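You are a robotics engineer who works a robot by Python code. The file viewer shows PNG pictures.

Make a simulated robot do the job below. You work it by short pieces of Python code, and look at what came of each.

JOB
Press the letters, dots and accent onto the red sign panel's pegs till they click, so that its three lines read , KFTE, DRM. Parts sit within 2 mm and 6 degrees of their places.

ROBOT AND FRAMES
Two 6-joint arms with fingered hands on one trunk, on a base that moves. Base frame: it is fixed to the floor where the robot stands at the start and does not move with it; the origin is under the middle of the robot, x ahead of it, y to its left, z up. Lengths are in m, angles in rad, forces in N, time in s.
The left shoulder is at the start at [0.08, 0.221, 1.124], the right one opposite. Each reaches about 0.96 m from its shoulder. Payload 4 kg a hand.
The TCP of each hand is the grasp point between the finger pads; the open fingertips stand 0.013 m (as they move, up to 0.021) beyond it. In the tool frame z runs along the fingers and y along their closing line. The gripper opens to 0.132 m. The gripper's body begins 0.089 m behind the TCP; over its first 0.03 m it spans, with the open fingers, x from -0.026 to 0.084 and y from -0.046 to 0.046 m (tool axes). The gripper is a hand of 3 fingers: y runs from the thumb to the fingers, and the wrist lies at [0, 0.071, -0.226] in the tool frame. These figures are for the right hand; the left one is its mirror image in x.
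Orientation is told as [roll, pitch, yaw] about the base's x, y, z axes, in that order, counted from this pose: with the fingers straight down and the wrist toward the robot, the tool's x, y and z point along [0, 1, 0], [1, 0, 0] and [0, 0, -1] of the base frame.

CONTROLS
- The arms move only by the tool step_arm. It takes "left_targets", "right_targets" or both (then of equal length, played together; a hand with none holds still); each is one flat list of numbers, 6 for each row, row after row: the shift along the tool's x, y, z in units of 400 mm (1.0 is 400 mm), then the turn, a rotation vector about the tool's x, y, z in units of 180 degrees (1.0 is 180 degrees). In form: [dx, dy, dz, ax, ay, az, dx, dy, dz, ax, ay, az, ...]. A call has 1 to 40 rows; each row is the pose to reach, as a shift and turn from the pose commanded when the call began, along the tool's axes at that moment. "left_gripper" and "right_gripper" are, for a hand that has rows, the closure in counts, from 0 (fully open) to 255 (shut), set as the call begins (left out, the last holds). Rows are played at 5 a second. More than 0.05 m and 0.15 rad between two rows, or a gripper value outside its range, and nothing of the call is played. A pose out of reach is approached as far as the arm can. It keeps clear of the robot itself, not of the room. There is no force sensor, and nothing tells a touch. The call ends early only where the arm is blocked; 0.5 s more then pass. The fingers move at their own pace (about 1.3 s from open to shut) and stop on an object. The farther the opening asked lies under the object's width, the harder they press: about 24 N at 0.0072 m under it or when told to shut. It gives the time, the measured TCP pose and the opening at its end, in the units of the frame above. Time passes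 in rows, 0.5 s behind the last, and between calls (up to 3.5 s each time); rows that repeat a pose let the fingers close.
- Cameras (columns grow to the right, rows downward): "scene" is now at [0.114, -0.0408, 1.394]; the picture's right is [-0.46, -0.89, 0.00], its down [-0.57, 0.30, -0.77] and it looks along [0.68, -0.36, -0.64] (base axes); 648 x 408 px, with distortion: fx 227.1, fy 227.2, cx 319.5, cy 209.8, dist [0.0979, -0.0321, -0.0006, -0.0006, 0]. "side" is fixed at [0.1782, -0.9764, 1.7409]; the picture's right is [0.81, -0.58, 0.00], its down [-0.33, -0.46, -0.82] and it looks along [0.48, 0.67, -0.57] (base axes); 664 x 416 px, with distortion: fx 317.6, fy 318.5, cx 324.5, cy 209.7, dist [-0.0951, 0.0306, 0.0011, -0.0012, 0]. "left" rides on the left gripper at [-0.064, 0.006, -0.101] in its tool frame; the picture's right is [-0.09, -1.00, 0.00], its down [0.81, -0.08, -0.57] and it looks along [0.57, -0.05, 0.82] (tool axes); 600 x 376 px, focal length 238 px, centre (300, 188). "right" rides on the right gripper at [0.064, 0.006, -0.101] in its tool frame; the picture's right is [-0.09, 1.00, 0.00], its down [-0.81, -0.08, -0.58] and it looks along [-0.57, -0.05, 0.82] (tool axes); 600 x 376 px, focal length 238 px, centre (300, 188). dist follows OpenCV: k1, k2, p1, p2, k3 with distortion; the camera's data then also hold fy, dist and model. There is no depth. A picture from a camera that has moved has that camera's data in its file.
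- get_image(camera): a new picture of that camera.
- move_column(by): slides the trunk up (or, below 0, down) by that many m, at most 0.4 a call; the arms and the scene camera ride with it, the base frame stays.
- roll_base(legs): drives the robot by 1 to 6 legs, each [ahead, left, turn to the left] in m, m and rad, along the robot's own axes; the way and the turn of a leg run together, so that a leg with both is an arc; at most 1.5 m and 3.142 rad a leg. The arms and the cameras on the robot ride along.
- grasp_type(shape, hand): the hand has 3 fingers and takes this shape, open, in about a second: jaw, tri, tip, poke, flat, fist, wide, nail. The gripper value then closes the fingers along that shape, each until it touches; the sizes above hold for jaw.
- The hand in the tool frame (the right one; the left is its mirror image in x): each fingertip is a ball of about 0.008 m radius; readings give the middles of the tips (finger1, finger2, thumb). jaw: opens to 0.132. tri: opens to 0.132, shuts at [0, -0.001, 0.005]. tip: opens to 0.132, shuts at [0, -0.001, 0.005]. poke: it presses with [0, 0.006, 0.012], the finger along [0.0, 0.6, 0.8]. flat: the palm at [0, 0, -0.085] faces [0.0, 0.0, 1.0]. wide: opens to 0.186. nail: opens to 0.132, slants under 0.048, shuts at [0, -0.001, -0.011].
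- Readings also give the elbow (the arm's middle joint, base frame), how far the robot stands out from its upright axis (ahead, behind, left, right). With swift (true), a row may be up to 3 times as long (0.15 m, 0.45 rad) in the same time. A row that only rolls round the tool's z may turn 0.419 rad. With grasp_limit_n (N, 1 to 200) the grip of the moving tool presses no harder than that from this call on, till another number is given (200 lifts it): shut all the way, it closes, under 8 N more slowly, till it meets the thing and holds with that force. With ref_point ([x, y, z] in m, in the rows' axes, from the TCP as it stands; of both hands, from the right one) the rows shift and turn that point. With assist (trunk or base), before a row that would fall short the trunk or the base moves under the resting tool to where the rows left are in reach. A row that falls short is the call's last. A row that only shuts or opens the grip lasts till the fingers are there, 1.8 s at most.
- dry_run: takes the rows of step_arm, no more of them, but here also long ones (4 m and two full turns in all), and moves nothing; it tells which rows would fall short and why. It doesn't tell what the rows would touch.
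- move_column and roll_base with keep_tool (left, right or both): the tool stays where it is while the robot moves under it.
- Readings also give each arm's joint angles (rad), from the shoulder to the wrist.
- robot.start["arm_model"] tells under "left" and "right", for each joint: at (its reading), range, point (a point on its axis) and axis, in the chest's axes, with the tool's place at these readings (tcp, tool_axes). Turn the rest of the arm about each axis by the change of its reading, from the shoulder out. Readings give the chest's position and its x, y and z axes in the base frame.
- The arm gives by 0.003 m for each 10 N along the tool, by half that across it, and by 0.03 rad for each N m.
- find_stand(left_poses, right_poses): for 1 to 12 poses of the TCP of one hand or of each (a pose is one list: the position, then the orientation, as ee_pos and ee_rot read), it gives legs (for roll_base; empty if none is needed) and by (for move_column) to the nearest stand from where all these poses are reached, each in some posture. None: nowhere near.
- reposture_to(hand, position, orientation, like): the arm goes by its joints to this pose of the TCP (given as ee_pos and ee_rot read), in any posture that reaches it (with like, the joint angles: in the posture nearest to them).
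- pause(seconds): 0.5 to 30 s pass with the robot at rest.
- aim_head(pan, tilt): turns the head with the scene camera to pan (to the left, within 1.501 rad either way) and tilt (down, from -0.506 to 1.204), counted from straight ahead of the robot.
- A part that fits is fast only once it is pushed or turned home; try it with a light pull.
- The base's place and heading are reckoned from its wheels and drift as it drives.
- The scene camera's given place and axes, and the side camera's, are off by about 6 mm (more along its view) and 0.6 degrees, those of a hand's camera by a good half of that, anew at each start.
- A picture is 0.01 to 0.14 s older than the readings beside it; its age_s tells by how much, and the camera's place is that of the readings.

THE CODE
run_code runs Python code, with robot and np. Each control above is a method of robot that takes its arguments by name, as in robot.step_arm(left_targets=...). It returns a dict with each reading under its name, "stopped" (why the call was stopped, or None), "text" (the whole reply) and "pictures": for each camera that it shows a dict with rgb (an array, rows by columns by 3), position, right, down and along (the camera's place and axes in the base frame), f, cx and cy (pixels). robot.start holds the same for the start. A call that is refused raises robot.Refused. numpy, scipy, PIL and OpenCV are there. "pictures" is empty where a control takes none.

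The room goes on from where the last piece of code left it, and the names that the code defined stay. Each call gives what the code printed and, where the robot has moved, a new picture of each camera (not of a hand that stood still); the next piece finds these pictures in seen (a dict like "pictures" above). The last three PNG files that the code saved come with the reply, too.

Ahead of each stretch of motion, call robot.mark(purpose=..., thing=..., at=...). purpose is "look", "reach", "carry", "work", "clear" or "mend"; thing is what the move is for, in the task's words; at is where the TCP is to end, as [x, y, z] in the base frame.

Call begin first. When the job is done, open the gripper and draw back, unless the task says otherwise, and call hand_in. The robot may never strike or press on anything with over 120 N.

Request:
begin()

```text
The code runs in /workdir/runs/start0.
clock: 0.0
left_ee_pos: [0.6895, 0.4441, 0.5929]
left_ee_rot: [0.187, -0.466, -0.043]
left_gripper_width: 0.132
left_shape: jaw
left_fingertips: [[-0.0115, 0.0742, 0.0045], [0.012, 0.074, 0.0048], [-0.0002, -0.0754, 0.0034]]
left_joint angles: [0.311, 0.634, 0.0, 0.995, -0.22, -1.796, -0.283]
left_elbow: [0.3194, 0.2994, 0.8445]
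right_ee_pos: [0.2746, -0.2009, 1.1834]
right_ee_rot: [0.0, 0.0, 0.002]
right_gripper_width: 0.1318
right_shape: jaw
right_fingertips: [[0.0119, 0.0742, 0.0047], [-0.0117, 0.0745, 0.0054], [0.0004, -0.0746, 0.004]]
right_joint angles: [-0.077, 1.365, 0.0, 2.22, -0.054, 2.002, 0.037]
right_elbow: [0.455, -0.1896, 1.0839]
trunk travel left (down, up): [-0.377, 0.463]
robot x, y, heading: [-0.0006, -0.0028, -0.001]
stands out: [0.769, 0.29, 0.465, 0.297]
chest position: [0.0034, -0.0003, 1.1229]
chest axes: [[1.0, 0.0, -0.0033], [0.0, 1.0, -0.0006], [0.0033, 0.0006, 1.0]]
head pan, tilt: [-0.482, 0.693]
at 0 s; pictures: scene, right, left, side
```

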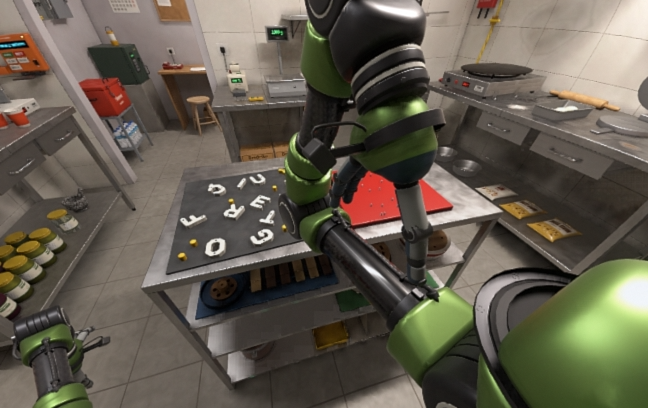

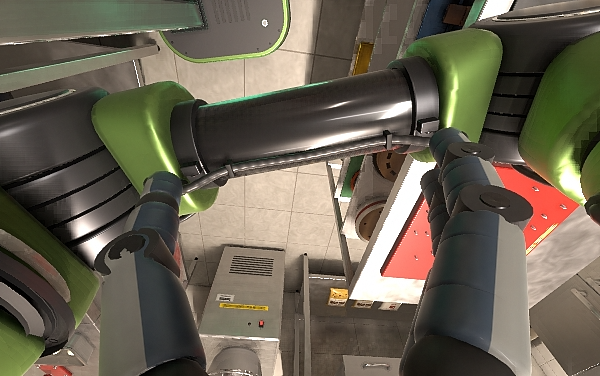

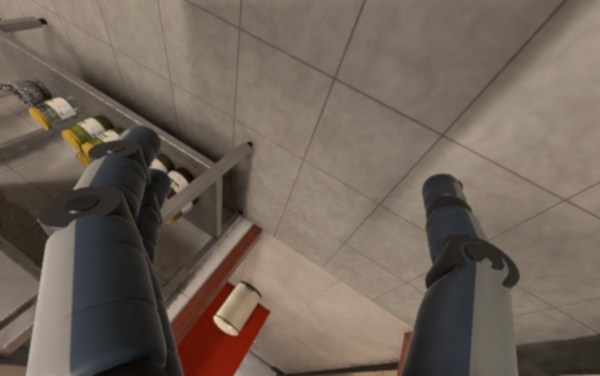

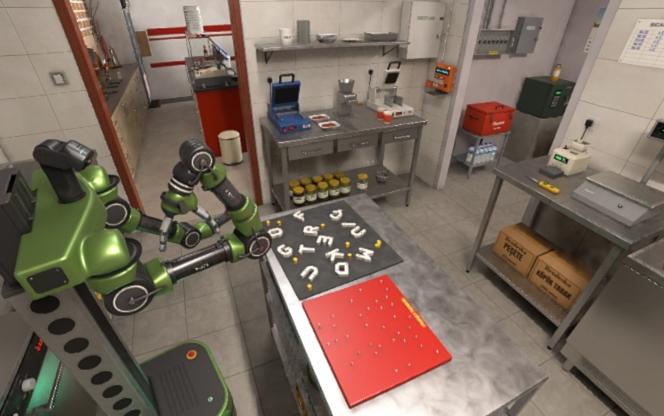

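```python
import cv2, json
from PIL import Image
print(robot.start.keys())
for k,v in robot.start['pictures'].items():
    print(k,{kk:(vv if kk!='rgb' else vv.shape) for kk,vv in v.items()})
print(robot.start['arm_model'])
print(robot.start['text'])
def crop(p,x0,y0,x1,y1,s,name):
    im=p['rgb'] if isinstance(p,dict) else p
    c=im[y0:y1,x0:x1]
    c=cv2.resize(c,None,fx=s,fy=s,interpolation=cv2.INTER_CUBIC)
    Image.fromarray(c).save(name)
P0=robot.start['pictures']
crop(P0['side'],250,190,470,416,5,'a.png')
crop(P0['scene'],150,150,470,290,4,'b.png')
```

```text
dict_keys(['stopped', 'text', 'clock', 'left_ee_pos', 'left_ee_rot', 'left_gripper_width', 'left_shape', 'left_fingertips', 'left_joint angles', 'left_elbow', 'right_ee_pos', 'right_ee_rot', 'right_gripper_width', 'right_shape', 'right_fingertips', 'right_joint angles', 'right_elbow', 'trunk travel left (down, up)', 'robot x, y, heading', 'stands out', 'chest position', 'chest axes', 'head pan, tilt', 'pictures', 'arm_model'])
scene {'position': array([ 0.114 , -0.0408,  1.394 ]), 'right': array([-0.4636, -0.8861,  0.002 ]), 'down': array([-0.5691,  0.296 , -0.7672]), 'along': array([ 0.6792, -0.3568, -0.6414]), 'f': 227.1, 'cx': 319.5, 'cy': 209.8, 'fy': 227.2, 'dist': array([ 0.0979, -0.0321, -0.0006, -0.0006,  0.    ]), 'model': 'radial', 'age_s': 0.086, 'rgb': (408, 648, 3)}
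right {'position': array([ 0.2805, -0.1363,  1.2858]), 'right': array([ 0.9958, -0.0919, -0.0023]), 'down': array([-0.0738, -0.8143,  0.5757]), 'along': array([-0.0548, -0.5732, -0.8177]), 'f': 238.5, 'cx': 300.0, 'cy': 188.0, 'age_s': 0.09, 'rgb': (376, 600, 3)}
left {'position': array([0.6506, 0.3621, 0.6745]), 'right': array([-0.8856, -0.0506, -0.4617]), 'down': array([-0.3558,  0.7129,  0.6043]), 'along': array([ 0.2985,  0.6994, -0.6494]), 'f': 238.5, 'cx': 300.0, 'cy': 188.0, 'age_s': 0.099, 'rgb': (376, 600, 3)}
side {'position': array([ 0.1782, -0.9764,  1.7409]), 'right': array([ 0.8117, -0.5841,  0.    ]), 'down': array([-0.3306, -0.4595, -0.8244]), 'along': array([ 0.4815,  0.6691, -0.5661]), 'f': 317.6, 'cx': 324.5, 'cy': 209.7, 'fy': 318.5, 'dist': array([-0.0951,  0.0306,  0.0011, -0.0012,  0.    ]), 'model': 'radial', 'age_s': 0.089, 'rgb': (416, 664, 3)}
{'left': {'at': [0.31032, 0.63303, 0.0, 0.99449, -0.22044, -1.79612, -0.28292], 'range': [[-1.8675, 1.8675], [-1.15192, 2.16421], [0.0, 0.0], [0.03491, 2.56563], [-2.86234, 2.86234], [-2.00713, 2.00713], [-3.00197, 3.00197]], 'point': [[0.076, 0.2201, 0.1041], [0.0763, 0.2202, 0.0005], [0.14, 0.2405, -0.09], [0.3176, 0.2974, -0.2785], [0.4238, 0.3315, -0.3099], [0.6449, 0.4023, -0.2959], [0.6293, 0.413, -0.3633]], 'axis': [[-0.0033, -0.0006, 1.0], [0.3054, -0.9522, 0.0004], [0.0, 0.0, 0.0], [0.3054, -0.9522, 0.0004], [-0.9505, -0.3048, -0.0599], [0.3105, -0.9253, -0.2178], [0.223, -0.1518, 0.9629]], 'slides': [False, False, False, False, False, False, False], 'tcp': [0.6847, 0.4423, -0.5255], 'tool_axes': [[-0.0402, 0.9855, 0.1647], [0.8895, -0.0398, 0.4553], [0.4552, 0.1648, -0.875]]}, 'right': {'at': [-0.07645, 1.36502, 0.0, 2.22093, -0.05393, 2.00207, 0.03613], 'range': [[-1.8675, 1.8675], [-1.15192, 2.16421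], [0.0, 0.0], [0.03491, 2.56563], [-2.86234, 2.86234], [-2.00713, 2.00713], [-3.00197, 3.00197]], 'point': [[0.076, -0.2216, 0.1039], [0.0763, -0.2215, 0.0003], [0.1862, -0.2131, -0.0224], [0.4502, -0.1929, -0.0379], [0.4371, -0.1939, 0.0771], [0.3367, -0.2017, 0.2868], [0.292, -0.2016, 0.2329]], 'axis': [[0.0033, 0.0006, -1.0], [0.0763, -0.9971, -0.0003], [0.0, 0.0, 0.0], [0.0763, -0.9971, -0.0003], [-0.4316, -0.0334, 0.9014], [0.0278, -0.9993, -0.0236], [-0.6386, 0.0004, -0.7695]], 'slides': [False, False, False, False, False, False, False], 'tcp': [0.2672, -0.2015, 0.0608], 'tool_axes': [[0.0, 1.0, 0.0006], [1.0, 0.0, 0.0055], [0.0055, 0.0006, -1.0]]}}
clock: 0.0
left_ee_pos: [0.6895, 0.4441, 0.5929]
left_ee_rot: [0.187, -0.466, -0.043]
left_gripper_width: 0.132
left_shape: jaw
left_fingertips: [[-0.0115, 0.0742, 0.0045], [0.012, 0.074, 0.0048], [-0.0002, -0.0754, 0.0034]]
left_joint angles: [0.311, 0.634, 0.0, 0.995, -0.22, -1.796, -0.283]
left_elbow: [0.3194, 0.2994, 0.8445]
right_ee_pos: [0.2746, -0.2009, 1.1834]
right_ee_rot: [0.0, 0.0, 0.002]
right_gripper_width: 0.1318
right_shape: jaw
right_fingertips: [[0.0119, 0.0742, 0.0047], [-0.0117, 0.0745, 0.0054], [0.0004, -0.0746, 0.004]]
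right_joint angles: [-0.077, 1.365, 0.0, 2.22, -0.054, 2.002, 0.037]
right_elbow: [0.455, -0.1896, 1.0839]
trunk travel left (down, up): [-0.377, 0.463]
robot x, y, heading: [-0.0006, -0.0028, -0.001]
stands out: [0.769, 0.29, 0.465, 0.297]
chest position: [0.0034, -0.0003, 1.1229]
chest axes: [[1.0, 0.0, -0.0033], [0.0, 1.0, -0.0006], [0.0033, 0.0006, 1.0]]
head pan, tilt: [-0.482, 0.693]
at 0 s; pictures: a.png, b.png
```

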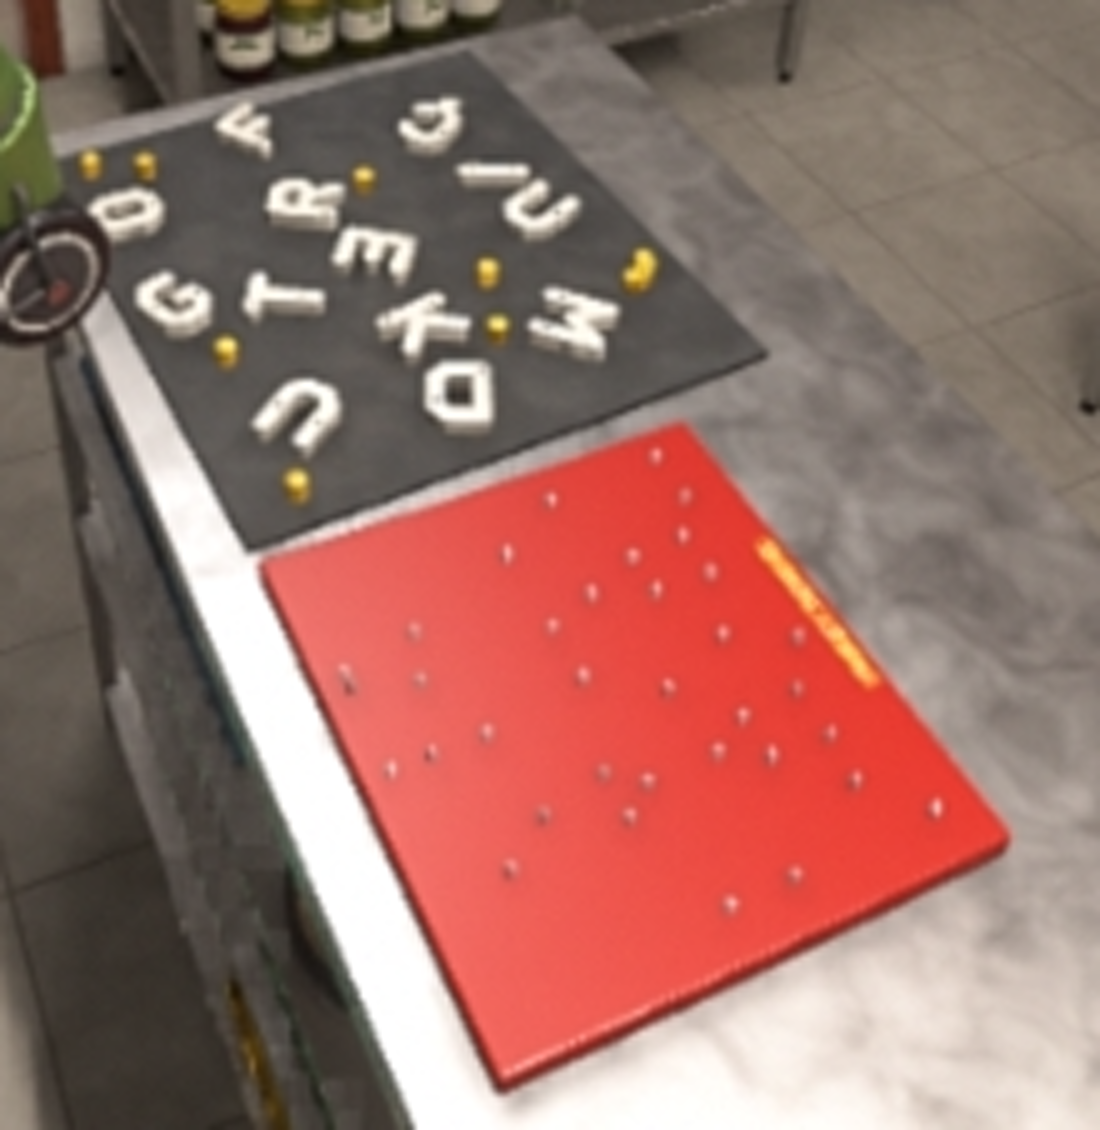

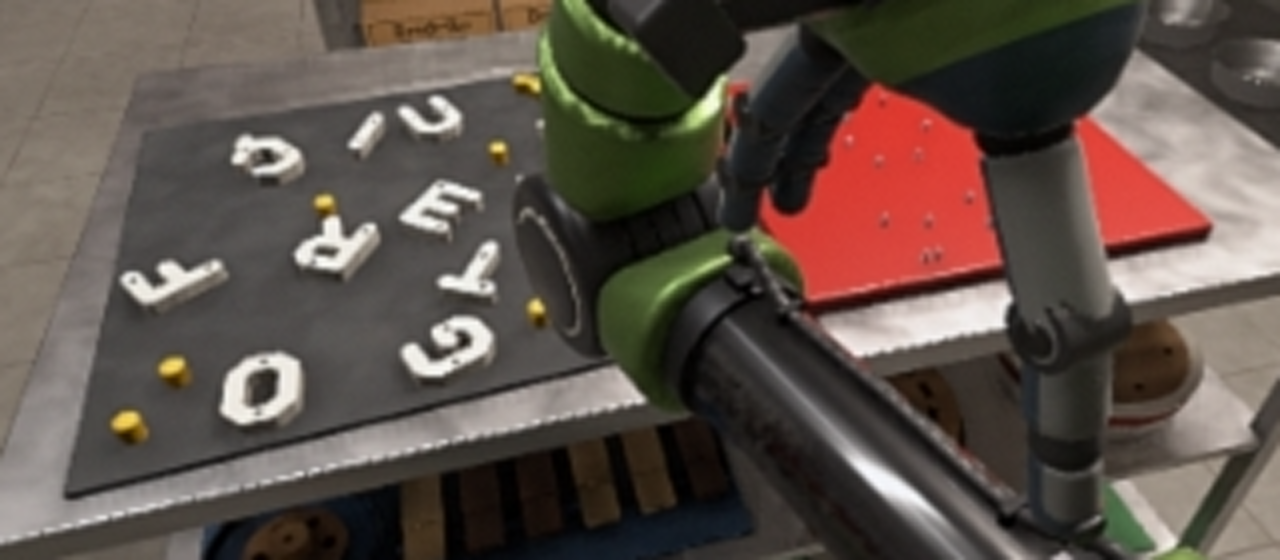

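```python
import time
from scipy.spatial.transform import Rotation as Rot
from scipy.optimize import least_squares
def Kof(p):
    return np.array([[p['f'],0,p['cx']],[0,p.get('fy',p['f']),p['cy']],[0,0,1.]])
def Rof(p):
    R=np.array([p['right'],p['down'],p['along']],float)
    u,s,vt=np.linalg.svd(R); return u@vt
def distof(p):
    return np.array(p.get('dist',np.zeros(5)),float)
def proj(p,X):
    X=np.atleast_2d(np.array(X,float))
    Xc=(X-np.array(p['position']))@Rof(p).T
    x=Xc[:,0]/Xc[:,2]; y=Xc[:,1]/Xc[:,2]
    k1,k2,p1,p2,k3=distof(p)
    r2=x*x+y*y; d=1+k1*r2+k2*r2*r2+k3*r2**3
    xd=x*d+2*p1*x*y+p2*(r2+2*x*x); yd=y*d+p1*(r2+2*y*y)+2*p2*x*y
    K=Kof(p)
    return np.stack([K[0,0]*xd+K[0,2],K[1,1]*yd+K[1,2]],1)
def ray(p,uv):
    uv=np.atleast_2d(np.array(uv,float))
    n=cv2.undistortPointsIter(uv[:,None,:],Kof(p),distof(p),None,None,(3,50,1e-9))[:,0,:]
    d=np.c_[n,np.ones(len(n))]@Rof(p)
    return d/np.linalg.norm(d,axis=1,keepdims=True)
def onz(p,uv,z):
    d=ray(p,uv); o=np.array(p['position'])
    return o+d*((z-o[2])/d[:,2])[:,None]
def tri(obs):
    A=np.zeros((3,3));b=np.zeros(3)
    for p,uv in obs:
        d=ray(p,uv)[0];M=np.eye(3)-np.outer(d,d);A+=M;b+=M@np.array(p['position'])
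    X=np.linalg.solve(A,b)
    return X,[np.round(proj(p,X)[0]-uv,2) for p,uv in obs]
S=P0['side'];C=P0['scene']
def sa(x,y): return (250+(x+.5)/5-.5,190+(y+.5)/5-.5)
def sb(x,y): return (150+(x+.5)/4-.5,150+(y+.5)/4-.5)
pairs={'dot1':((90,163),(128,427)),'dot2':((145,165),(173,371)),'dot3':((364,178),(324,204)),'dot4':((488,271),(498,153)),'dot5':((226,350),(536,312)),'matfar':((470,50),(145,131)),'panel near right':((503,1078),(1210,229)),'tablefar':((575,15),(138,73)),'acc':((640,268),(527,85))}
for k,(a,b) in pairs.items():
    print(k,*tri([(S,sa(*a)),(C,sb(*b))]))
def ortho(p,x0,x1,y0,y1,z,res=0.0005):
    # top view: up = +x, right = -y
    xs=np.arange(x1,x0,-res); ys=np.arange(y1,y0,-res)
    XX,YY=np.meshgrid(xs,ys,indexing='ij')
    uv=proj(p,np.c_[XX.ravel(),YY.ravel(),np.full(XX.size,z)]).reshape(*XX.shape,2).astype(np.float32)
    return cv2.remap(p['rgb'],uv[...,0],uv[...,1],cv2.INTER_CUBIC)
```

```text
dot1 [0.63813312 0.09776336 0.89329216] [array([ 0.21, -0.61]), array([0.73, 0.83])]
dot2 [0.67782215 0.0677421  0.89286007] [array([ 0.24, -0.77]), array([0.85, 0.97])]
dot3 [ 0.82472519 -0.06394001  0.89535034] [array([ 0.24, -0.94]), array([0.8 , 0.99])]
dot4 [ 0.83475126 -0.22494469  0.89406841] [array([ 0.25, -0.85]), array([0.56, 0.78])]
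dot5 [ 0.61266183 -0.17951901  0.89417716] [array([ 0.43, -0.95]), array([0.76, 1.02])]
matfar [1.04594258 0.06351086 0.87974709] [array([ 0.11, -0.8 ]), array([0.78, 0.85])]
panel near right [ 0.44429486 -0.72096597  0.89701241] [array([ 0.56, -0.81]), array([0.58, 0.51])]
tablefar [1.18677712 0.0619966  0.87207183] [array([ 0.09, -0.83]), array([0.77, 0.86])]
acc [ 0.94002809 -0.29422664  0.89401589] [array([ 0.29, -1.14]), array([0.68, 0.97])]
at 0 s; pictures: none, as the robot has not moved
```

```python
def grid(im,x0,x1,y0,y1,res,step=0.05):
    im=im.copy()
    for x in np.arange(np.ceil(x0/step)*step,x1,step):
        r=int((x1-x)/res); cv2.line(im,(0,r),(8,r),(0,255,255),1); cv2.putText(im,'%.2f'%x,(10,r+4),0,0.4,(0,255,255),1)
    for y in np.arange(np.ceil(y0/step)*step,y1,step):
        c=int((y1-y)/res); cv2.line(im,(c,0),(c,8),(0,255,255),1); cv2.putText(im,'%.2f'%y,(c-15,20),0,0.4,(0,255,255),1)
    return im
ext=(0.35,1.15,-0.9,0.25)
Image.fromarray(grid(ortho(S,*ext,0.897,0.0008),*ext,0.0008)).save('a.png')
Image.fromarray(grid(ortho(C,*ext,0.897,0.0008),*ext,0.0008)).save('b.png')
```

```text
at 0 s; pictures: a.png, b.png
```

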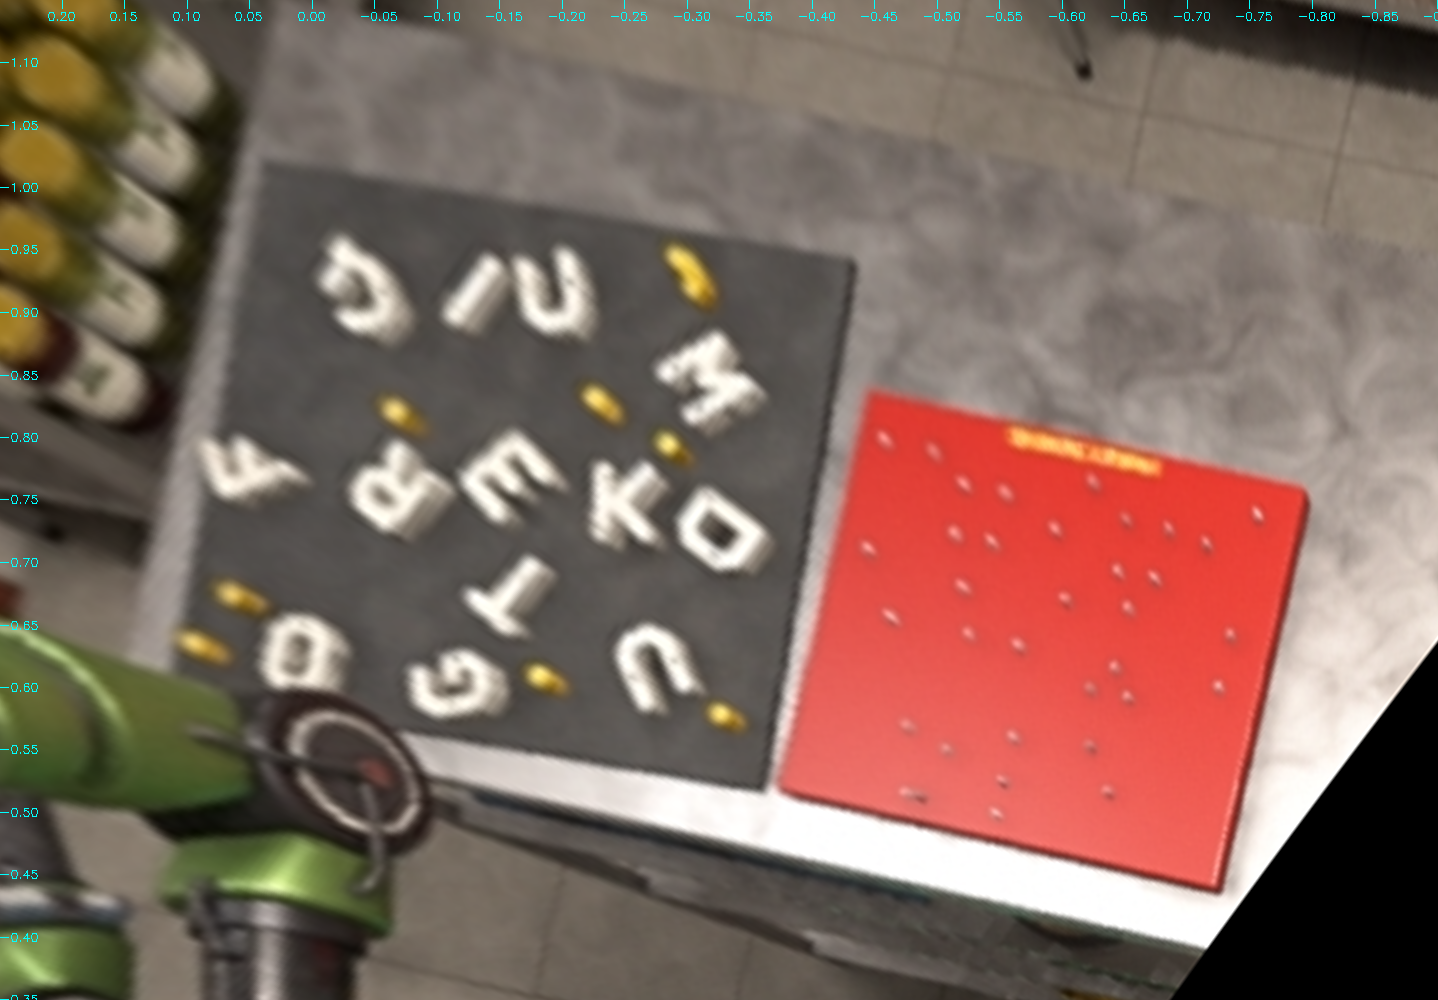

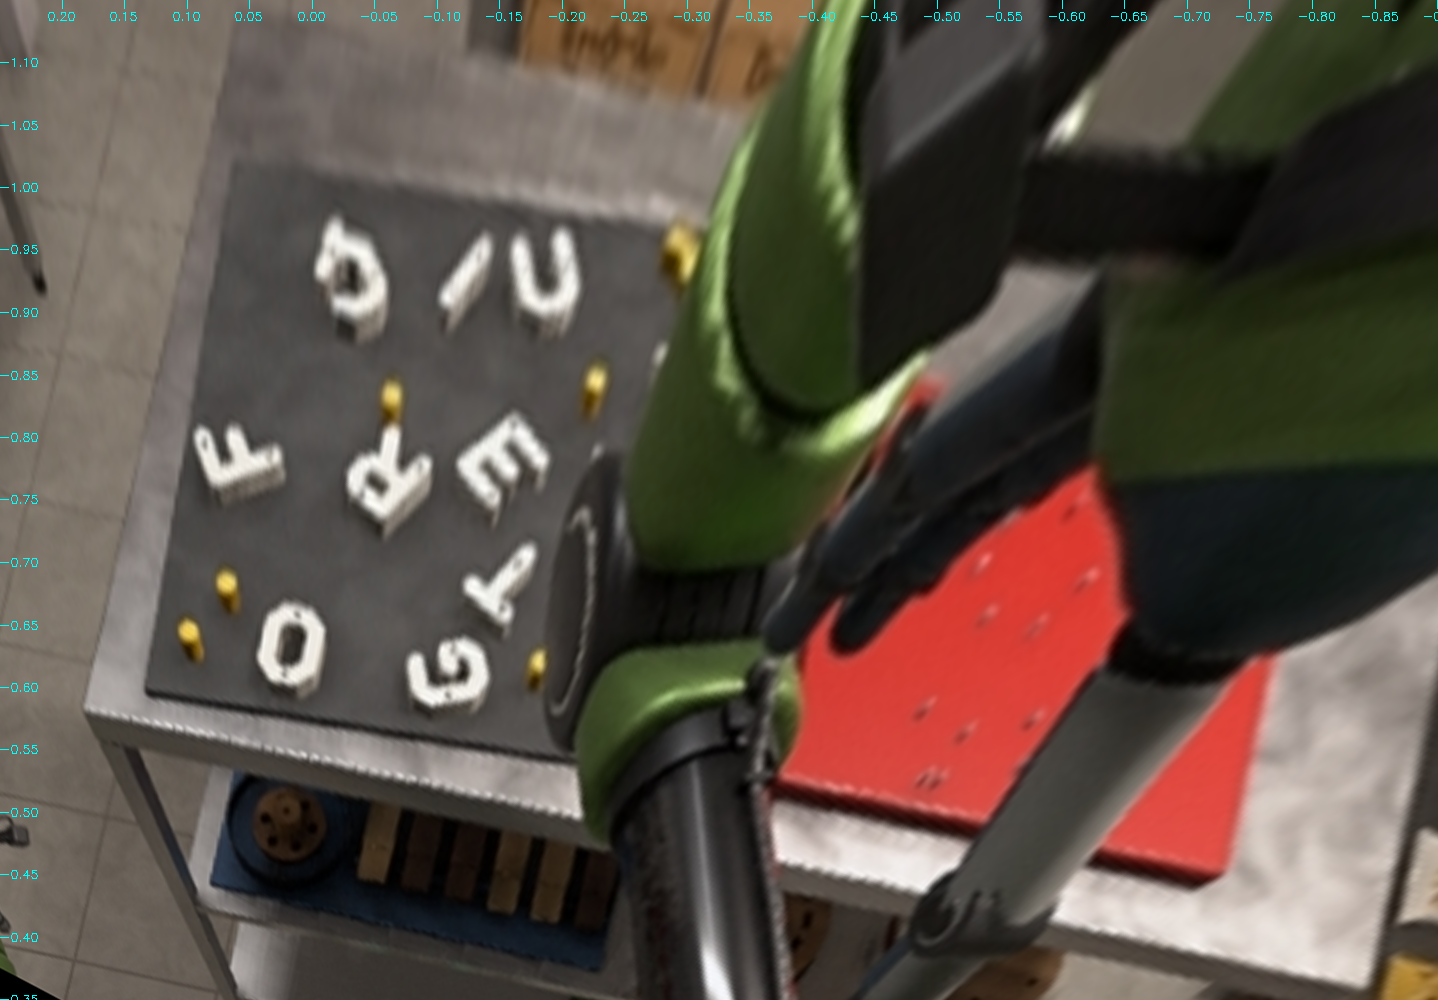

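```python
AM=robot.start['arm_model']
R0=np.array([[0,1,0],[1,0,0],[0,0,-1.]]).T
def rpy2R(r): return Rot.from_euler('xyz',r).as_matrix()@R0
def R2rpy(R): return Rot.from_matrix(R@R0.T).as_euler('xyz')
def fk(q,hand='right',pts=False):
    m=AM[hand]
    R=np.eye(3);t=np.zeros(3);P=[]
    for i in range(7):
        a=np.array(m['axis'][i]);p=np.array(m['point'][i])
        P.append(R@p+t)
        if np.linalg.norm(a)<.5: continue
        a=a/np.linalg.norm(a)
        Ri=Rot.from_rotvec(a*(q[i]-m['at'][i])).as_matrix()
        t=R@(p-Ri@p)+t;R=R@Ri
    T=np.array(m['tool_axes']).T
    if pts: return R@np.array(m['tcp'])+t,R@T,np.array(P)
    return R@np.array(m['tcp'])+t,R@T
p,R,PP=fk([0,0,0,0,0,0,0],pts=True)
print(np.round(PP,4),p,R)
print(rpy2R(robot.start['left_ee_rot']).T, AM['left']['tool_axes'])
# base outline from the side camera and the right hand camera
crop(S,120,320,300,416,6,'a.png')
crop(P0['right'],140,0,480,320,3,'b.png')
crop(C,140,230,520,408,3,'c.png')
```

```text
[[ 7.600e-02 -2.216e-01  1.039e-01]
 [ 7.630e-02 -2.215e-01  3.000e-04]
 [ 7.660e-02 -2.215e-01 -1.122e-01]
 [ 1.155e-01 -2.213e-01 -3.746e-01]
 [ 7.790e-02 -2.212e-01 -4.841e-01]
 [ 7.870e-02 -2.211e-01 -7.167e-01]
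 [ 7.900e-02 -2.210e-01 -7.867e-01]] [ 0.17028545 -0.22095286 -0.93468198] [[ 1.08172180e-04  7.63853930e-01  6.45412707e-01]
 [ 9.99999987e-01 -4.74097120e-04  3.97398971e-04]
 [ 6.11654430e-04  6.45412426e-01 -7.63853971e-01]]
[[-0.04121878  0.98524898  0.16608874]
 [ 0.8925469  -0.03840319  0.4493164 ]
 [ 0.44906686  0.16676226 -0.87779799]] [[-0.0402, 0.9855, 0.1647], [0.8895, -0.0398, 0.4553], [0.4552, 0.1648, -0.875]]
at 0 s; pictures: a.png, b.png, c.png
```

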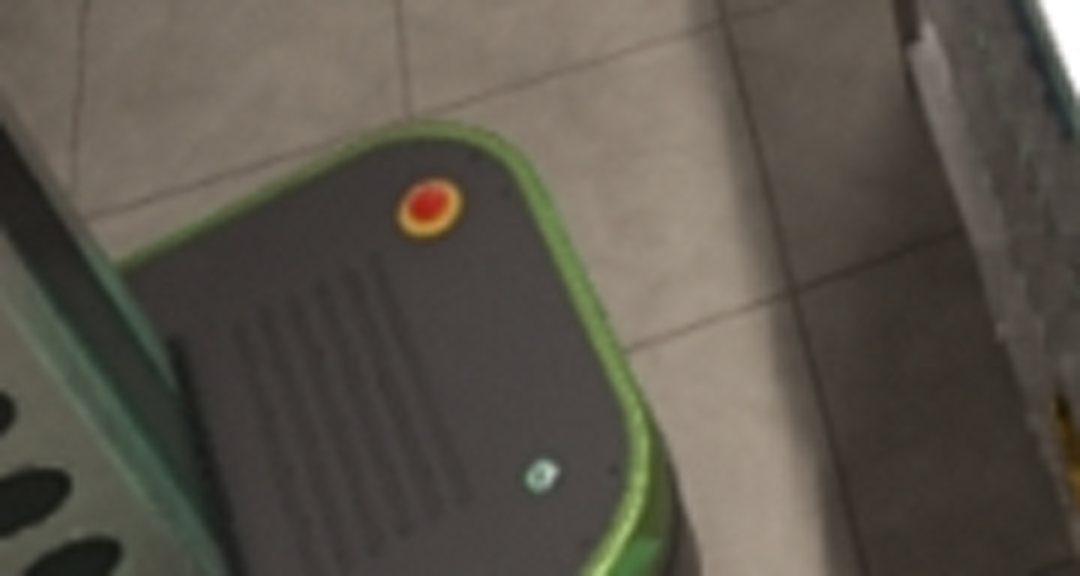

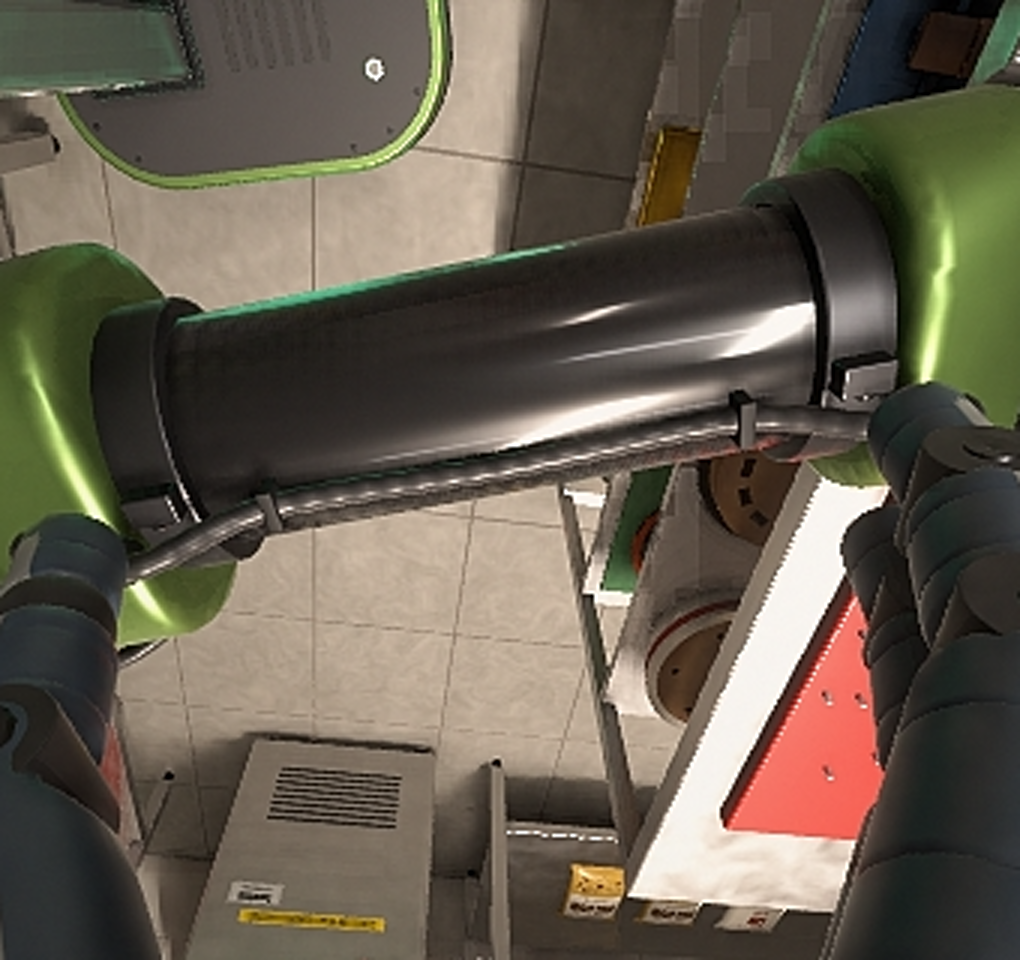

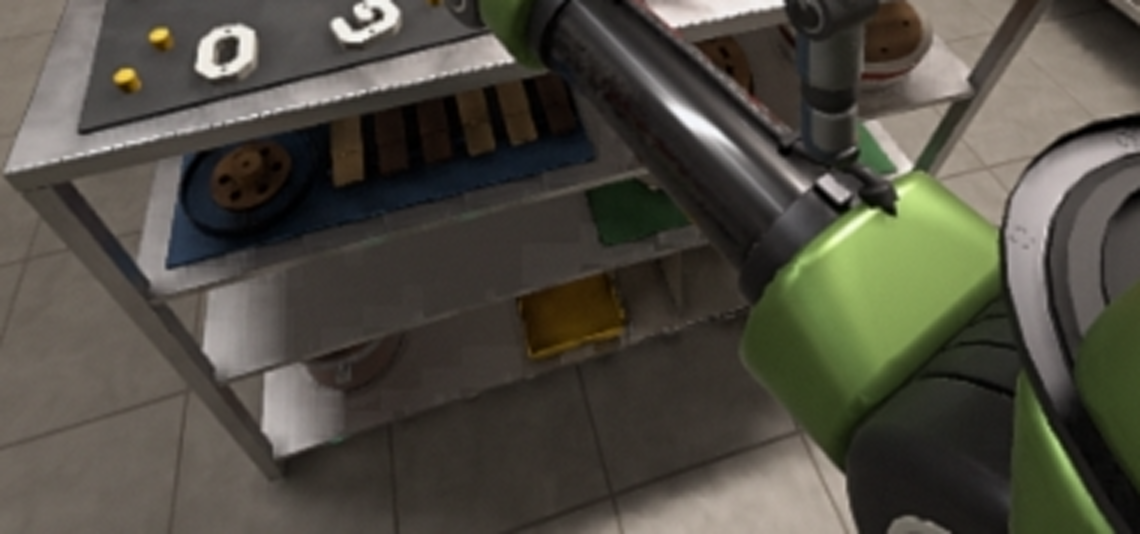

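```python
H0=P0['right']
X,e=tri([(S,(209.8,398.9)),(H0,(264.3,22.3))]);print(X,e)
zb=X[2]
print(onz(H0,[(140+452/3,10/3),(140+448/3,70/3),(140+420/3,140/3),(140+350/3,172/3),(140+180/3,188/3),(140+60/3,100/3)],zb))
print(onz(S,[(120+530/6,320+170/6),(120+640/6,320+400/6),(120+420/6,320+120/6)],zb))
# table near edge / legs
print(onz(C,[(140+277/3,230+477/3)],0.0), onz(C,[(142,287)],0.88), onz(S,[(250+415/5,190+1128/5),(250+60/5,190+300/5)],0.88))
LO=np.array(AM['right']['range'])[:,0];HI=np.array(AM['right']['range'])[:,1]
def fast_setup(hand):
    m=AM[hand]
    ax=[np.array(a)/max(np.linalg.norm(a),1e-9) for a in m['axis']]
    Ks=[np.array([[0,-a[2],a[1]],[a[2],0,-a[0]],[-a[1],a[0],0]]) for a in ax]
    T=np.array(m['tool_axes']).T;u,s,vt=np.linalg.svd(T)
    return ax,Ks,[np.array(p) for p in m['point']],np.array(m['at']),np.array(m['tcp']),u@vt
FS={h:fast_setup(h) for h in ('left','right')}
IDX=[0,1,3,4,5,6]
def fkj(q,hand='right'):
    ax,Ks,pt,at,tcp,T=FS[hand]
    R=np.eye(3);t=np.zeros(3);A=[];P=[]
    for i in IDX:
        A.append(R@ax[i]);P.append(R@pt[i]+t)
        d=q[i]-at[i];Ri=np.eye(3)+np.sin(d)*Ks[i]+(1-np.cos(d))*Ks[i]@Ks[i]
        t=R@(pt[i]-Ri@pt[i])+t;R=R@Ri
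    p=R@tcp+t;A=np.array(A);P=np.array(P)
    return p,R@T,np.vstack([np.cross(A,p-P).T,A.T]),P
def ik(p,R,q0,hand='right',n=40):
    q=np.array(q0,float)
    for k in range(n):
        pp,RR,J,P=fkj(q,hand)
        e=np.r_[p-pp,0.3*cv2.Rodrigues(R@RR.T)[0].ravel()]
        if np.linalg.norm(e)<1e-5: break
        J=J.copy();J[3:]*=0.3
        dq=np.linalg.solve(J.T@J+1e-5*np.eye(6),J.T@e)
        m=np.abs(dq).max()
        if m>0.5:dq*=0.5/m
        q[IDX]+=dq
    return q,np.linalg.norm(e),P
def Rz(a): return np.array([[np.cos(a),-np.sin(a),0],[np.sin(a),np.cos(a),0],[0,0,1.]])
def wrap(a): return (a+np.pi)%(2*np.pi)-np.pi
def reach(p,yaw,stand):
    bx,by,bh,cz=stand
    pc=Rz(-bh)@(np.array(p)-[bx,by,cz]);Rc=Rz(yaw-bh)@R0
    az=np.arctan2(pc[1]+.22,pc[0]-.076);ry=wrap(yaw-bh-az)
    q,e,P=ik(pc,Rc,[-az,0.6,0,0.8,0.6*np.sin(ry)*0,-1.4,-ry*SG7])
    mg=np.minimum(q-LO,HI-q)[IDX]
    return e<1e-3 and mg.min()>0.05, q, P[:,2]+cz
SG7=1
for yaw in np.radians([0,45,90,135,-45,-90,-135]):
    ok,q,z=reach([0.6,-0.22,0.9],yaw,(0,0,0,1.45));print(np.degrees(yaw),ok,np.round(q,2),np.round(z,2))
```

```text
[ 0.14431546 -0.13002612  0.23355452] [array([ 0.97, -0.33]), array([-1.21, -0.12])]
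[[ 0.2500113  -0.08551583  0.23355452]
 [ 0.23861824 -0.14218895  0.23355452]
 [ 0.19463052 -0.21156178  0.23355452]
 [ 0.09908989 -0.23876946  0.23355452]
 [-0.1270707  -0.23659144  0.23355452]
 [-0.24263156 -0.12843801  0.23355452]]
[[ 0.22490732  0.12534222  0.23355452]
 [ 0.22668524 -0.11931643  0.23355452]
 [ 0.15971618  0.22911996  0.23355452]]
[[0.59631804 0.17457473 0.        ]] [[0.59819883 0.18852153 0.88      ]] [[ 0.39622042 -0.71075917  0.88      ]
 [ 0.53642407 -0.04444985  0.88      ]]
0.0 False [-0.    0.63  0.    0.91  0.   -2.25  0.  ] [1.55 1.45 1.17 1.13 1.13 1.07]
45.0 False [-0.09  0.56  0.    1.03 -0.5  -2.11 -0.84] [1.55 1.45 1.15 1.12 1.13 1.07]
90.0 True [-0.14  0.41  0.    1.28 -0.7  -1.75 -1.54] [1.55 1.45 1.12 1.1  1.13 1.07]
135.0 True [-0.11  0.26  0.    1.5  -0.54 -1.32 -2.23] [1.55 1.45 1.1  1.08 1.13 1.07]
-45.0 False [ 0.08  0.56  0.    1.03  0.5  -2.11  0.85] [1.55 1.45 1.15 1.12 1.13 1.07]
-90.0 True [ 0.13  0.41  0.    1.28  0.7  -1.75  1.55] [1.55 1.45 1.12 1.1  1.13 1.07]
-135.0 True [ 0.1   0.26  0.    1.5   0.54 -1.32  2.24] [1.55 1.45 1.1  1.08 1.13 1.07]
at 0 s; pictures: none, as the robot has not moved
```

```python
TH=np.radians(-12.3)
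PTS={'F':(.775,.06),'O':(.63,.015),'dotL':(.638,.098),'G':(.61,-.11),'C':(.93,-.03),'I':(.93,-.125),'U1':(.93,-.19),'acc':(.94,-.295),'M':(.85,-.31),'R':(.765,-.06),'E':(.775,-.15),'D':(.73,-.32),'U2':(.62,-.27),'dotN':(.58,-.32),
 'pTL':(.79,-.47),'pTR':(.73,-.75),'pML':(.68,-.45),'pMR':(.62,-.73),'pBL':(.54,-.47),'pBR':(.51,-.65)}
yaws=np.radians(np.arange(-180,180,15))
def showmap(u,v,cz,bh=TH):
    b=Rz(TH)@[u,v,0];st=(b[0],b[1],bh,cz)
    print('stand',np.round(st,3))
    for k,xy in PTS.items():
        s='';zm=9
        for y in yaws:
            ok,q,z=reach([*xy,0.9],y,st)
            ok2,q,z2=reach([*xy,0.96],y,st)
            s+='#' if ok and ok2 else ('+' if ok else '.')
            if ok: zm=min(zm,z[2])
        print('%5s'%k,s[:6],s[6:12],s[12:18],s[18:],'elbow z %.2f'%zm)
t=time.time()
for cz in (1.35,1.45,1.55):
    showmap(0.24,0.02,cz)
print(time.time()-t)
```

```text
stand [ 0.239 -0.032 -0.215  1.35 ]
    F ##.### ###+.. ...... ..#### elbow z 1.03
    O ##..## ##+... ...... ...+## elbow z 0.98
 dotL ###.## ###... ...... ...+## elbow z 1.00
    G #..### +..... ...... ...+## elbow z 0.97
    C #.#### #..... ...... ...### elbow z 1.11
    I #.#### ##.... ...... .##### elbow z 1.08
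   U1 ..#### ##.... ...... ###### elbow z 1.08
  acc .##### #..... ...... ###### elbow z 1.08
    M .##### +..... .....+ #####+ elbow z 1.02
    R #..### #+.... ...... ..+### elbow z 1.01
    E #.#### #..... ...... .+#### elbow z 1.00
    D .####+ ...... ...... +####. elbow z 0.98
   U2 .###+. ...... ...... .+#### elbow z 0.97
 dotN +###+. ...... ...... .+###. elbow z 0.97
  pTL #####+ ...... .....# ####.. elbow z 1.01
  pTR ####.. ...... ...### ###.## elbow z 1.08
  pML ####.. ...... .....+ ####.. elbow z 0.98
  pMR ###+.. ...... ..+### ##..## elbow z 1.03
  pBL ##+... ...... .....+ ###..# elbow z 0.97
  pBR #+.... ...... ...+## ##.### elbow z 0.98
stand [ 0.239 -0.032 -0.215  1.45 ]
    F ##.### #####. ...... +##### elbow z 1.13
    O ##..## ###+.. ...... ..+### elbow z 1.08
 dotL ###.## ####+. ...... ..+### elbow z 1.09
    G #+.### ##+... ...... ..#### elbow z 1.07
    C #.##.. ...... ...... ...... elbow z 1.23
    I #.###. ...... ...... ...### elbow z 1.19
   U1 .####. ...... ...... ..#### elbow z 1.18
  acc .###.. ...... ...... ..#### elbow z 1.18
    M .##### ##++.. ...++# ###### elbow z 1.12
    R #..### ###+.. ...... +##### elbow z 1.10
    E #.#### ##+... ...... +##### elbow z 1.09
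    D .##### +..... .....+ #####. elbow z 1.08
   U2 .##### +..... ...... +##### elbow z 1.07
 dotN #####+ ...... ...... #####. elbow z 1.07
  pTL ###### +..... ...+## ####+. elbow z 1.10
  pTR ##.... ...... .....# ###.## elbow z 1.18
  pML #####+ ...... ....+# ####.+ elbow z 1.08
  pMR ####++ +....+ ++#### ##..## elbow z 1.12
  pBL ####.. ...... ....## ###..# elbow z 1.07
  pBR ###+.. ...... ..+### ##.### elbow z 1.08
stand [ 0.239 -0.032 -0.215  1.55 ]
    F ##.### #..... ...... ....## elbow z 1.24
    O ##++## #####+ ...... +##### elbow z 1.18
 dotL ###.## ###### ++...+ +##### elbow z 1.19
    G ##.### ###+.. ...... +##### elbow z 1.17
    C ...... ...... ...... ...... elbow z 9.00
    I ...... ...... ...... ...... elbow z 9.00
   U1 ...... ...... ...... ...... elbow z 9.00
  acc ...... ...... ...... ...... elbow z 9.00
    M .##### ...... ...... .##### elbow z 1.22
    R #++### ####.. ...... ###### elbow z 1.20
    E #.#### ####+. ...++# ###### elbow z 1.19
    D +##### ##+... ...+## ###### elbow z 1.18
   U2 .##### #+.... ....+# ###### elbow z 1.17
 dotN ###### #+.... ....+# #####. elbow z 1.17
  pTL ###### ...... ....## #####. elbow z 1.21
  pTR ...... ...... ...... ...... elbow z 9.00
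  pML ###### ++.... ..+### ####.# elbow z 1.18
  pMR ###... ...... ...### ##+### elbow z 1.22
  pBL #####+ ...... ..+### ####+# elbow z 1.17
  pBR ####++ ...... +##### ##.### elbow z 1.18
12.070414066314697
at 0 s; pictures: none, as the robot has not moved
```

```python
ext=(0.54,1.0,-0.42,0.14)
Image.fromarray(grid(ortho(S,*ext,0.897,0.0005),*ext,0.0005)).save('a.png')
crop(S,250,80,450,240,5,'b.png')
L0=P0['left']
print('counter leg',onz(L0,[(251,145),(44,22)],0.0), onz(C,[(134,208)],0), onz(S,[(408,205)],0))
print(tri([(S,(408,205)),(C,(134,208))]))
```

```text
counter leg [[1.20427985 0.95305161 0.        ]
 [2.4081195  0.66454812 0.        ]] [[2.39761667 0.68312542 0.        ]] [[2.38348374 0.66233352 0.        ]]
(array([ 2.41744335,  0.68792927, -0.01922028]), [array([ 0.08, -0.64]), array([0.61, 0.55])])
at 0 s; pictures: a.png, b.png
```

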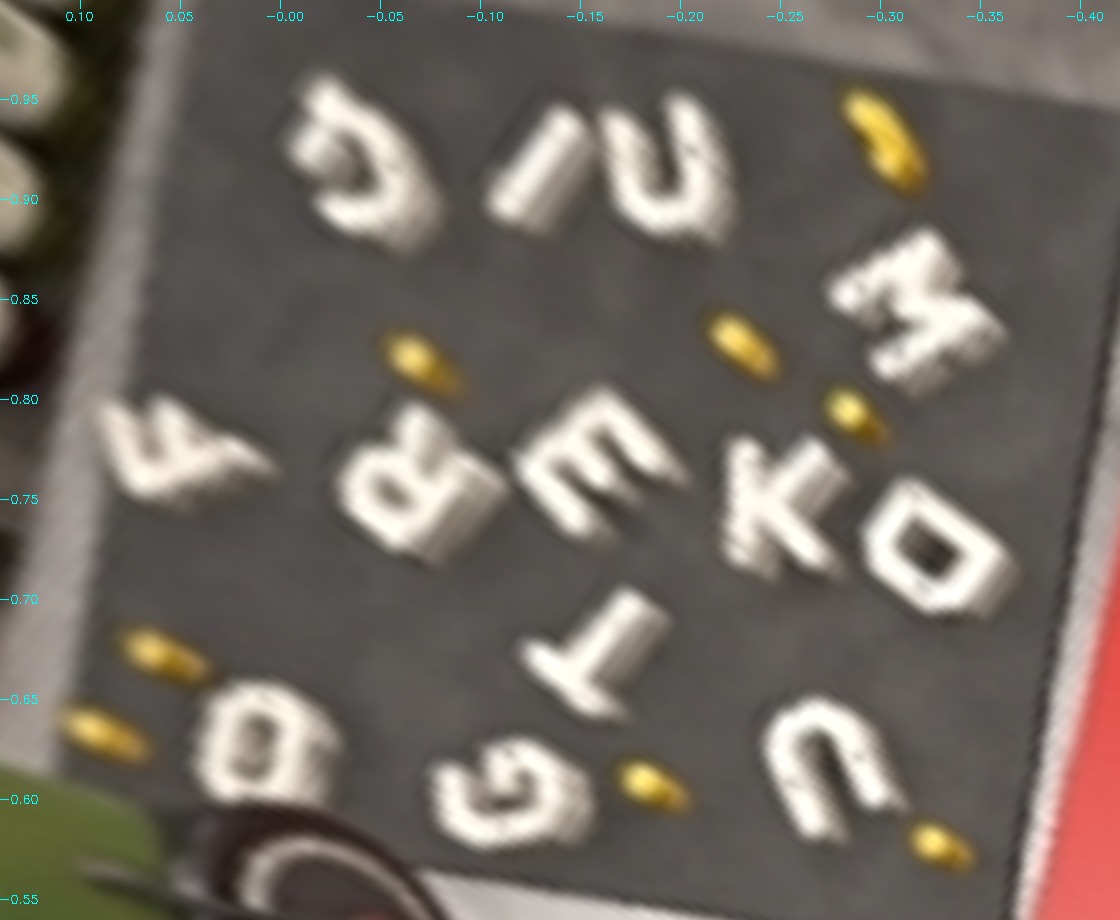

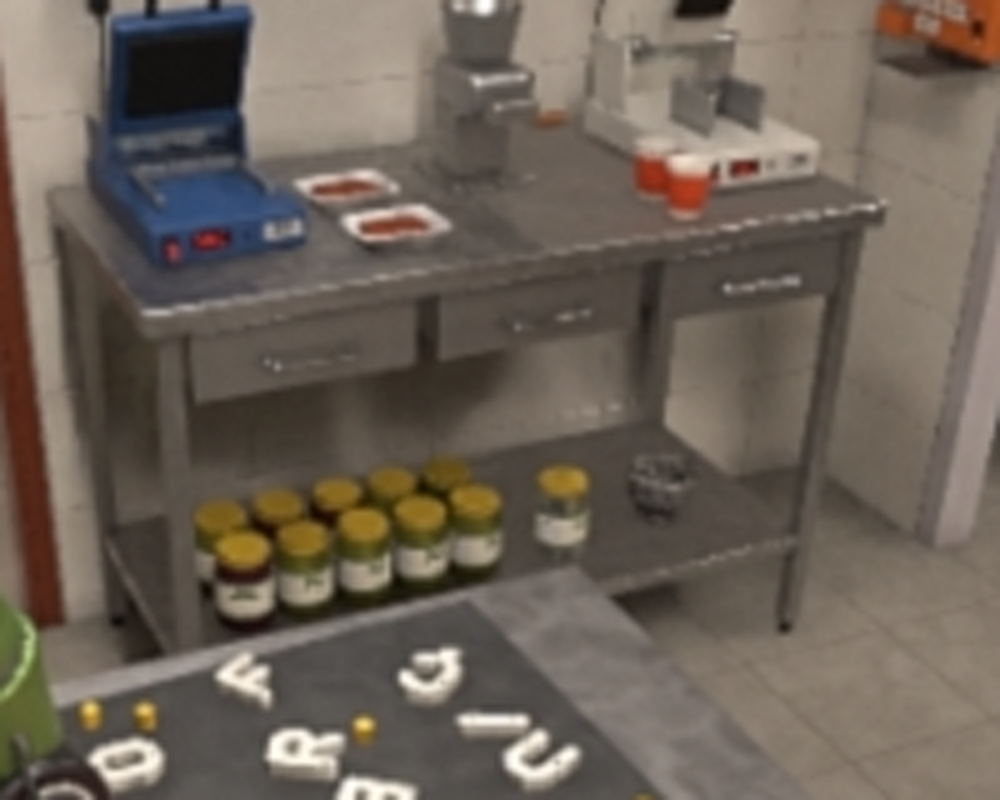

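```python
LET={'F':((.775,.055),110,(.655,-.58)),'O':((.632,.012),-10,(.64,-.647)),'G':((.608,-.112),80,(.56,-.49)),'T':((.675,-.155),145,(.665,-.52)),'R':((.765,-.062),135,(.755,-.60)),
'E':((.772,-.155),-50,(.68,-.455)),'K':((.75,-.245),-5,(.62,-.715)),'D':((.73,-.325),-130,(.725,-.735)),'M':((.85,-.31),-55,(.785,-.475)),'U1':((.925,-.188),3,(.77,-.535)),'U2':((.618,-.272),-155,(.74,-.667)),'I':((.925,-.125),-30,(.54,-.555)),'C':((.925,-.035),-165,(.535,-.63))}
# analytic-ish table: feasibility as function of (distance, drop, relative yaw)
ds=np.arange(0.15,0.80,0.015);hs=np.arange(0.25,0.72,0.02);ys=np.radians(np.arange(0,181,5))
t=time.time()
MG=np.full((len(ds),len(hs),len(ys)),-1.0)
for i,d in enumerate(ds):
    for j,h in enumerate(hs):
        for k,y in enumerate(ys):
            w=np.array([d+0.071*np.cos(y),0.071*np.sin(y),h-0.226])
            if np.linalg.norm(w)>0.73: continue
            q,e,P=ik(np.array([.076+d,-.2215,-h]),Rz(y)@R0,[0,0.6,0,0.8,0,-1.4,-y],n=15)
            if e<1e-3: MG[i,j,k]=min(np.minimum(q-LO,HI-q)[IDX].min(),(q[3]-0.35))
    if time.time()-t>200: print('cut',i);break
print(time.time()-t)
from scipy.interpolate import RegularGridInterpolator
MGI=RegularGridInterpolator((ds,hs,ys),MG,bounds_error=False,fill_value=-1)
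def marg(xy,z,yaw,st):
    bx,by,bh,cz=st
    s=np.array([bx,by,0])+Rz(bh)@[.079,-.2215,0]
    d=np.array(xy)-s[:2];az=np.arctan2(d[1],d[0])
    return float(MGI([np.linalg.norm(d),cz-z,abs(wrap(yaw-az))])[0])
def table(st,czs):
    print('stand',np.round(st,3))
    for k,(a,th,b) in LET.items():
        s=''
        for ph in (-90,0,90):
            s+=' | %3d '%ph
            for ths in ([th,th+180] if k in 'OI' else [th]):
                s+=''.join('#' if min(marg(a,z,np.radians(ths+ph),(*st,cz)) for z in (.9,.94))>0.04 else '.' for cz in czs)+' '
            s+='> '+''.join('#' if min(marg(b,z,np.radians(168+ph),(*st,cz)) for z in (.905,.94))>0.04 else '.' for cz in czs)
        print('%3s'%k,s)
czs=[1.34,1.38,1.42,1.46,1.50,1.54,1.58]
for u,v in ((0.23,0.05),(0.23,-0.05),(0.23,-0.12),(0.17,-0.05)):
    b=Rz(TH)@[u,v,0];table((b[0],b[1],0),czs)
```

```text
66.75603127479553
stand [ 0.235 -0.     0.   ]
  F  | -90 ....... > ####### |   0 ...###. > ####### |  90 ####### > .....##
  O  | -90 ####### ....... > ####### |   0 ....... ####### > ####### |  90 ....... ####### > .......
  G  | -90 ....... > ####### |   0 ....... > ####### |  90 ####### > .......
  T  | -90 ....... > ####### |   0 ####### > ####### |  90 ####### > ......#
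  R  | -90 ....... > ######. |   0 ####### > ####### |  90 ####### > ...#...
  E  | -90 ####### > ####### |   0 ......# > ####### |  90 ....... > .....##
  K  | -90 ...#### > ####### |   0 ....... > ####### |  90 ...#### > .......
  D  | -90 ####### > ####... |   0 ####### > #####.. |  90 ....... > .......
  M  | -90 ####### > ####### |   0 ....... > ####### |  90 ....... > ...###.
 U1  | -90 ####... > ####### |   0 ....... > ####### |  90 ####... > ...##..
 U2  | -90 ####### > ######. |   0 ####### > ######. |  90 ....... > .......
  I  | -90 ######. ....... > ####### |   0 ....... ######. > ####### |  90 ....... ######. > .......
  C  | -90 ###.... > ####### |   0 ....... > ####### |  90 ###.... > .......
stand [ 0.214 -0.098  0.   ]
  F  | -90 ....... > ####### |   0 ..#.... > ####### |  90 ####### > .....##
  O  | -90 ####### ....... > ####### |   0 ......# ####### > ####### |  90 ....... ####### > ......#
  G  | -90 ....... > .###### |   0 ....... > ####### |  90 ####### > ......#
  T  | -90 ....... > .###### |   0 ####### > ####### |  90 ####### > .....##
  R  | -90 ....... > ####### |   0 ####### > ####### |  90 ####### > ...###.
  E  | -90 ####### > ..##### |   0 ....### > .....## |  90 ....... > ....###
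  K  | -90 .###### > ####### |   0 ....... > ####### |  90 ....### > .....#.
  D  | -90 ####### > ######. |   0 ####### > ####### |  90 ....... > .......
  M  | -90 ####### > .###### |   0 ....#.. > ....... |  90 ....... > ..#####
 U1  | -90 ###.... > ####### |   0 ....... > ####### |  90 ##..... > ...####
 U2  | -90 ..##### > ####### |   0 ####### > ####### |  90 .....## > ...##..
  I  | -90 ####... ....... > ####### |   0 ....... ####... > ####### |  90 ....... ####... > .......
  C  | -90 ....... > ####### |   0 ###.... > ####### |  90 ....... > .......
stand [ 0.199 -0.166  0.   ]
  F  | -90 ....... > .###### |   0 ....... > ####### |  90 #####.. > .....##
  O  | -90 ####### ....... > ####### |   0 .....#. ####### > ####### |  90 ....... ####### > .....##
  G  | -90 ....... > ...#### |   0 ....... > ...#### |  90 ####### > .....##
  T  | -90 ....... > ..##### |   0 ####### > ......# |  90 ####### > ....###
  R  | -90 ....... > ####### |   0 ######. > ####### |  90 ####### > ...####
  E  | -90 ####### > ...#### |   0 ...###. > ....... |  90 ....... > ...####
  K  | -90 ####### > ####### |   0 ....... > ####### |  90 .....## > ......#
  D  | -90 ####### > ####### |   0 ####### > ####### |  90 ......# > ...##..
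  M  | -90 ####### > ..##### |   0 ...#... > ....... |  90 ....... > .######
 U1  | -90 ##..... > .###### |   0 ....... > ....... |  90 ....... > ..#####
 U2  | -90 ...#### > ####### |   0 ....... > ####### |  90 ....### > ...###.
  I  | -90 ###.... ....... > .###### |   0 ....... ##..... > ####### |  90 ....... ###.... > ......#
  C  | -90 ....... > ####### |   0 #...... > ####### |  90 ....... > .......
stand [ 0.155 -0.085  0.   ]
  F  | -90 ....... > ####### |   0 #...... > ####### |  90 #####.. > ....###
  O  | -90 ####### ....... > ####### |   0 ....... ####### > ####### |  90 ....... ####### > ....##.
  G  | -90 ....... > .###### |   0 ....... > ####### |  90 ####### > .....##
  T  | -90 ....... > ####### |   0 ####### > ####### |  90 ####### > ....###
  R  | -90 ....... > ######. |   0 ######. > ####### |  90 ####### > ..##...
  E  | -90 ####### > ..##### |   0 ....#.. > ....... |  90 ....... > ...####
  K  | -90 ####### > ####### |   0 ....... > ####### |  90 ...#### > ....#..
  D  | -90 ####### > ####... |   0 ####### > #####.. |  90 ....... > .......
  M  | -90 ######. > ######. |   0 ....... > ....... |  90 ....... > .####..
 U1  | -90 ....... > ######. |   0 ....... > ####### |  90 ....... > ..###..
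 U2  | -90 .###### > #####.. |   0 ####### > ######. |  90 .....## > .......
  I  | -90 #...... ....... > ####### |   0 ....... #...... > ####### |  90 ....... #...... > ......#
  C  | -90 ....... > ####### |   0 ....... > ####### |  90 ....... > ......#
at 0 s; pictures: none, as the robot has not moved
```

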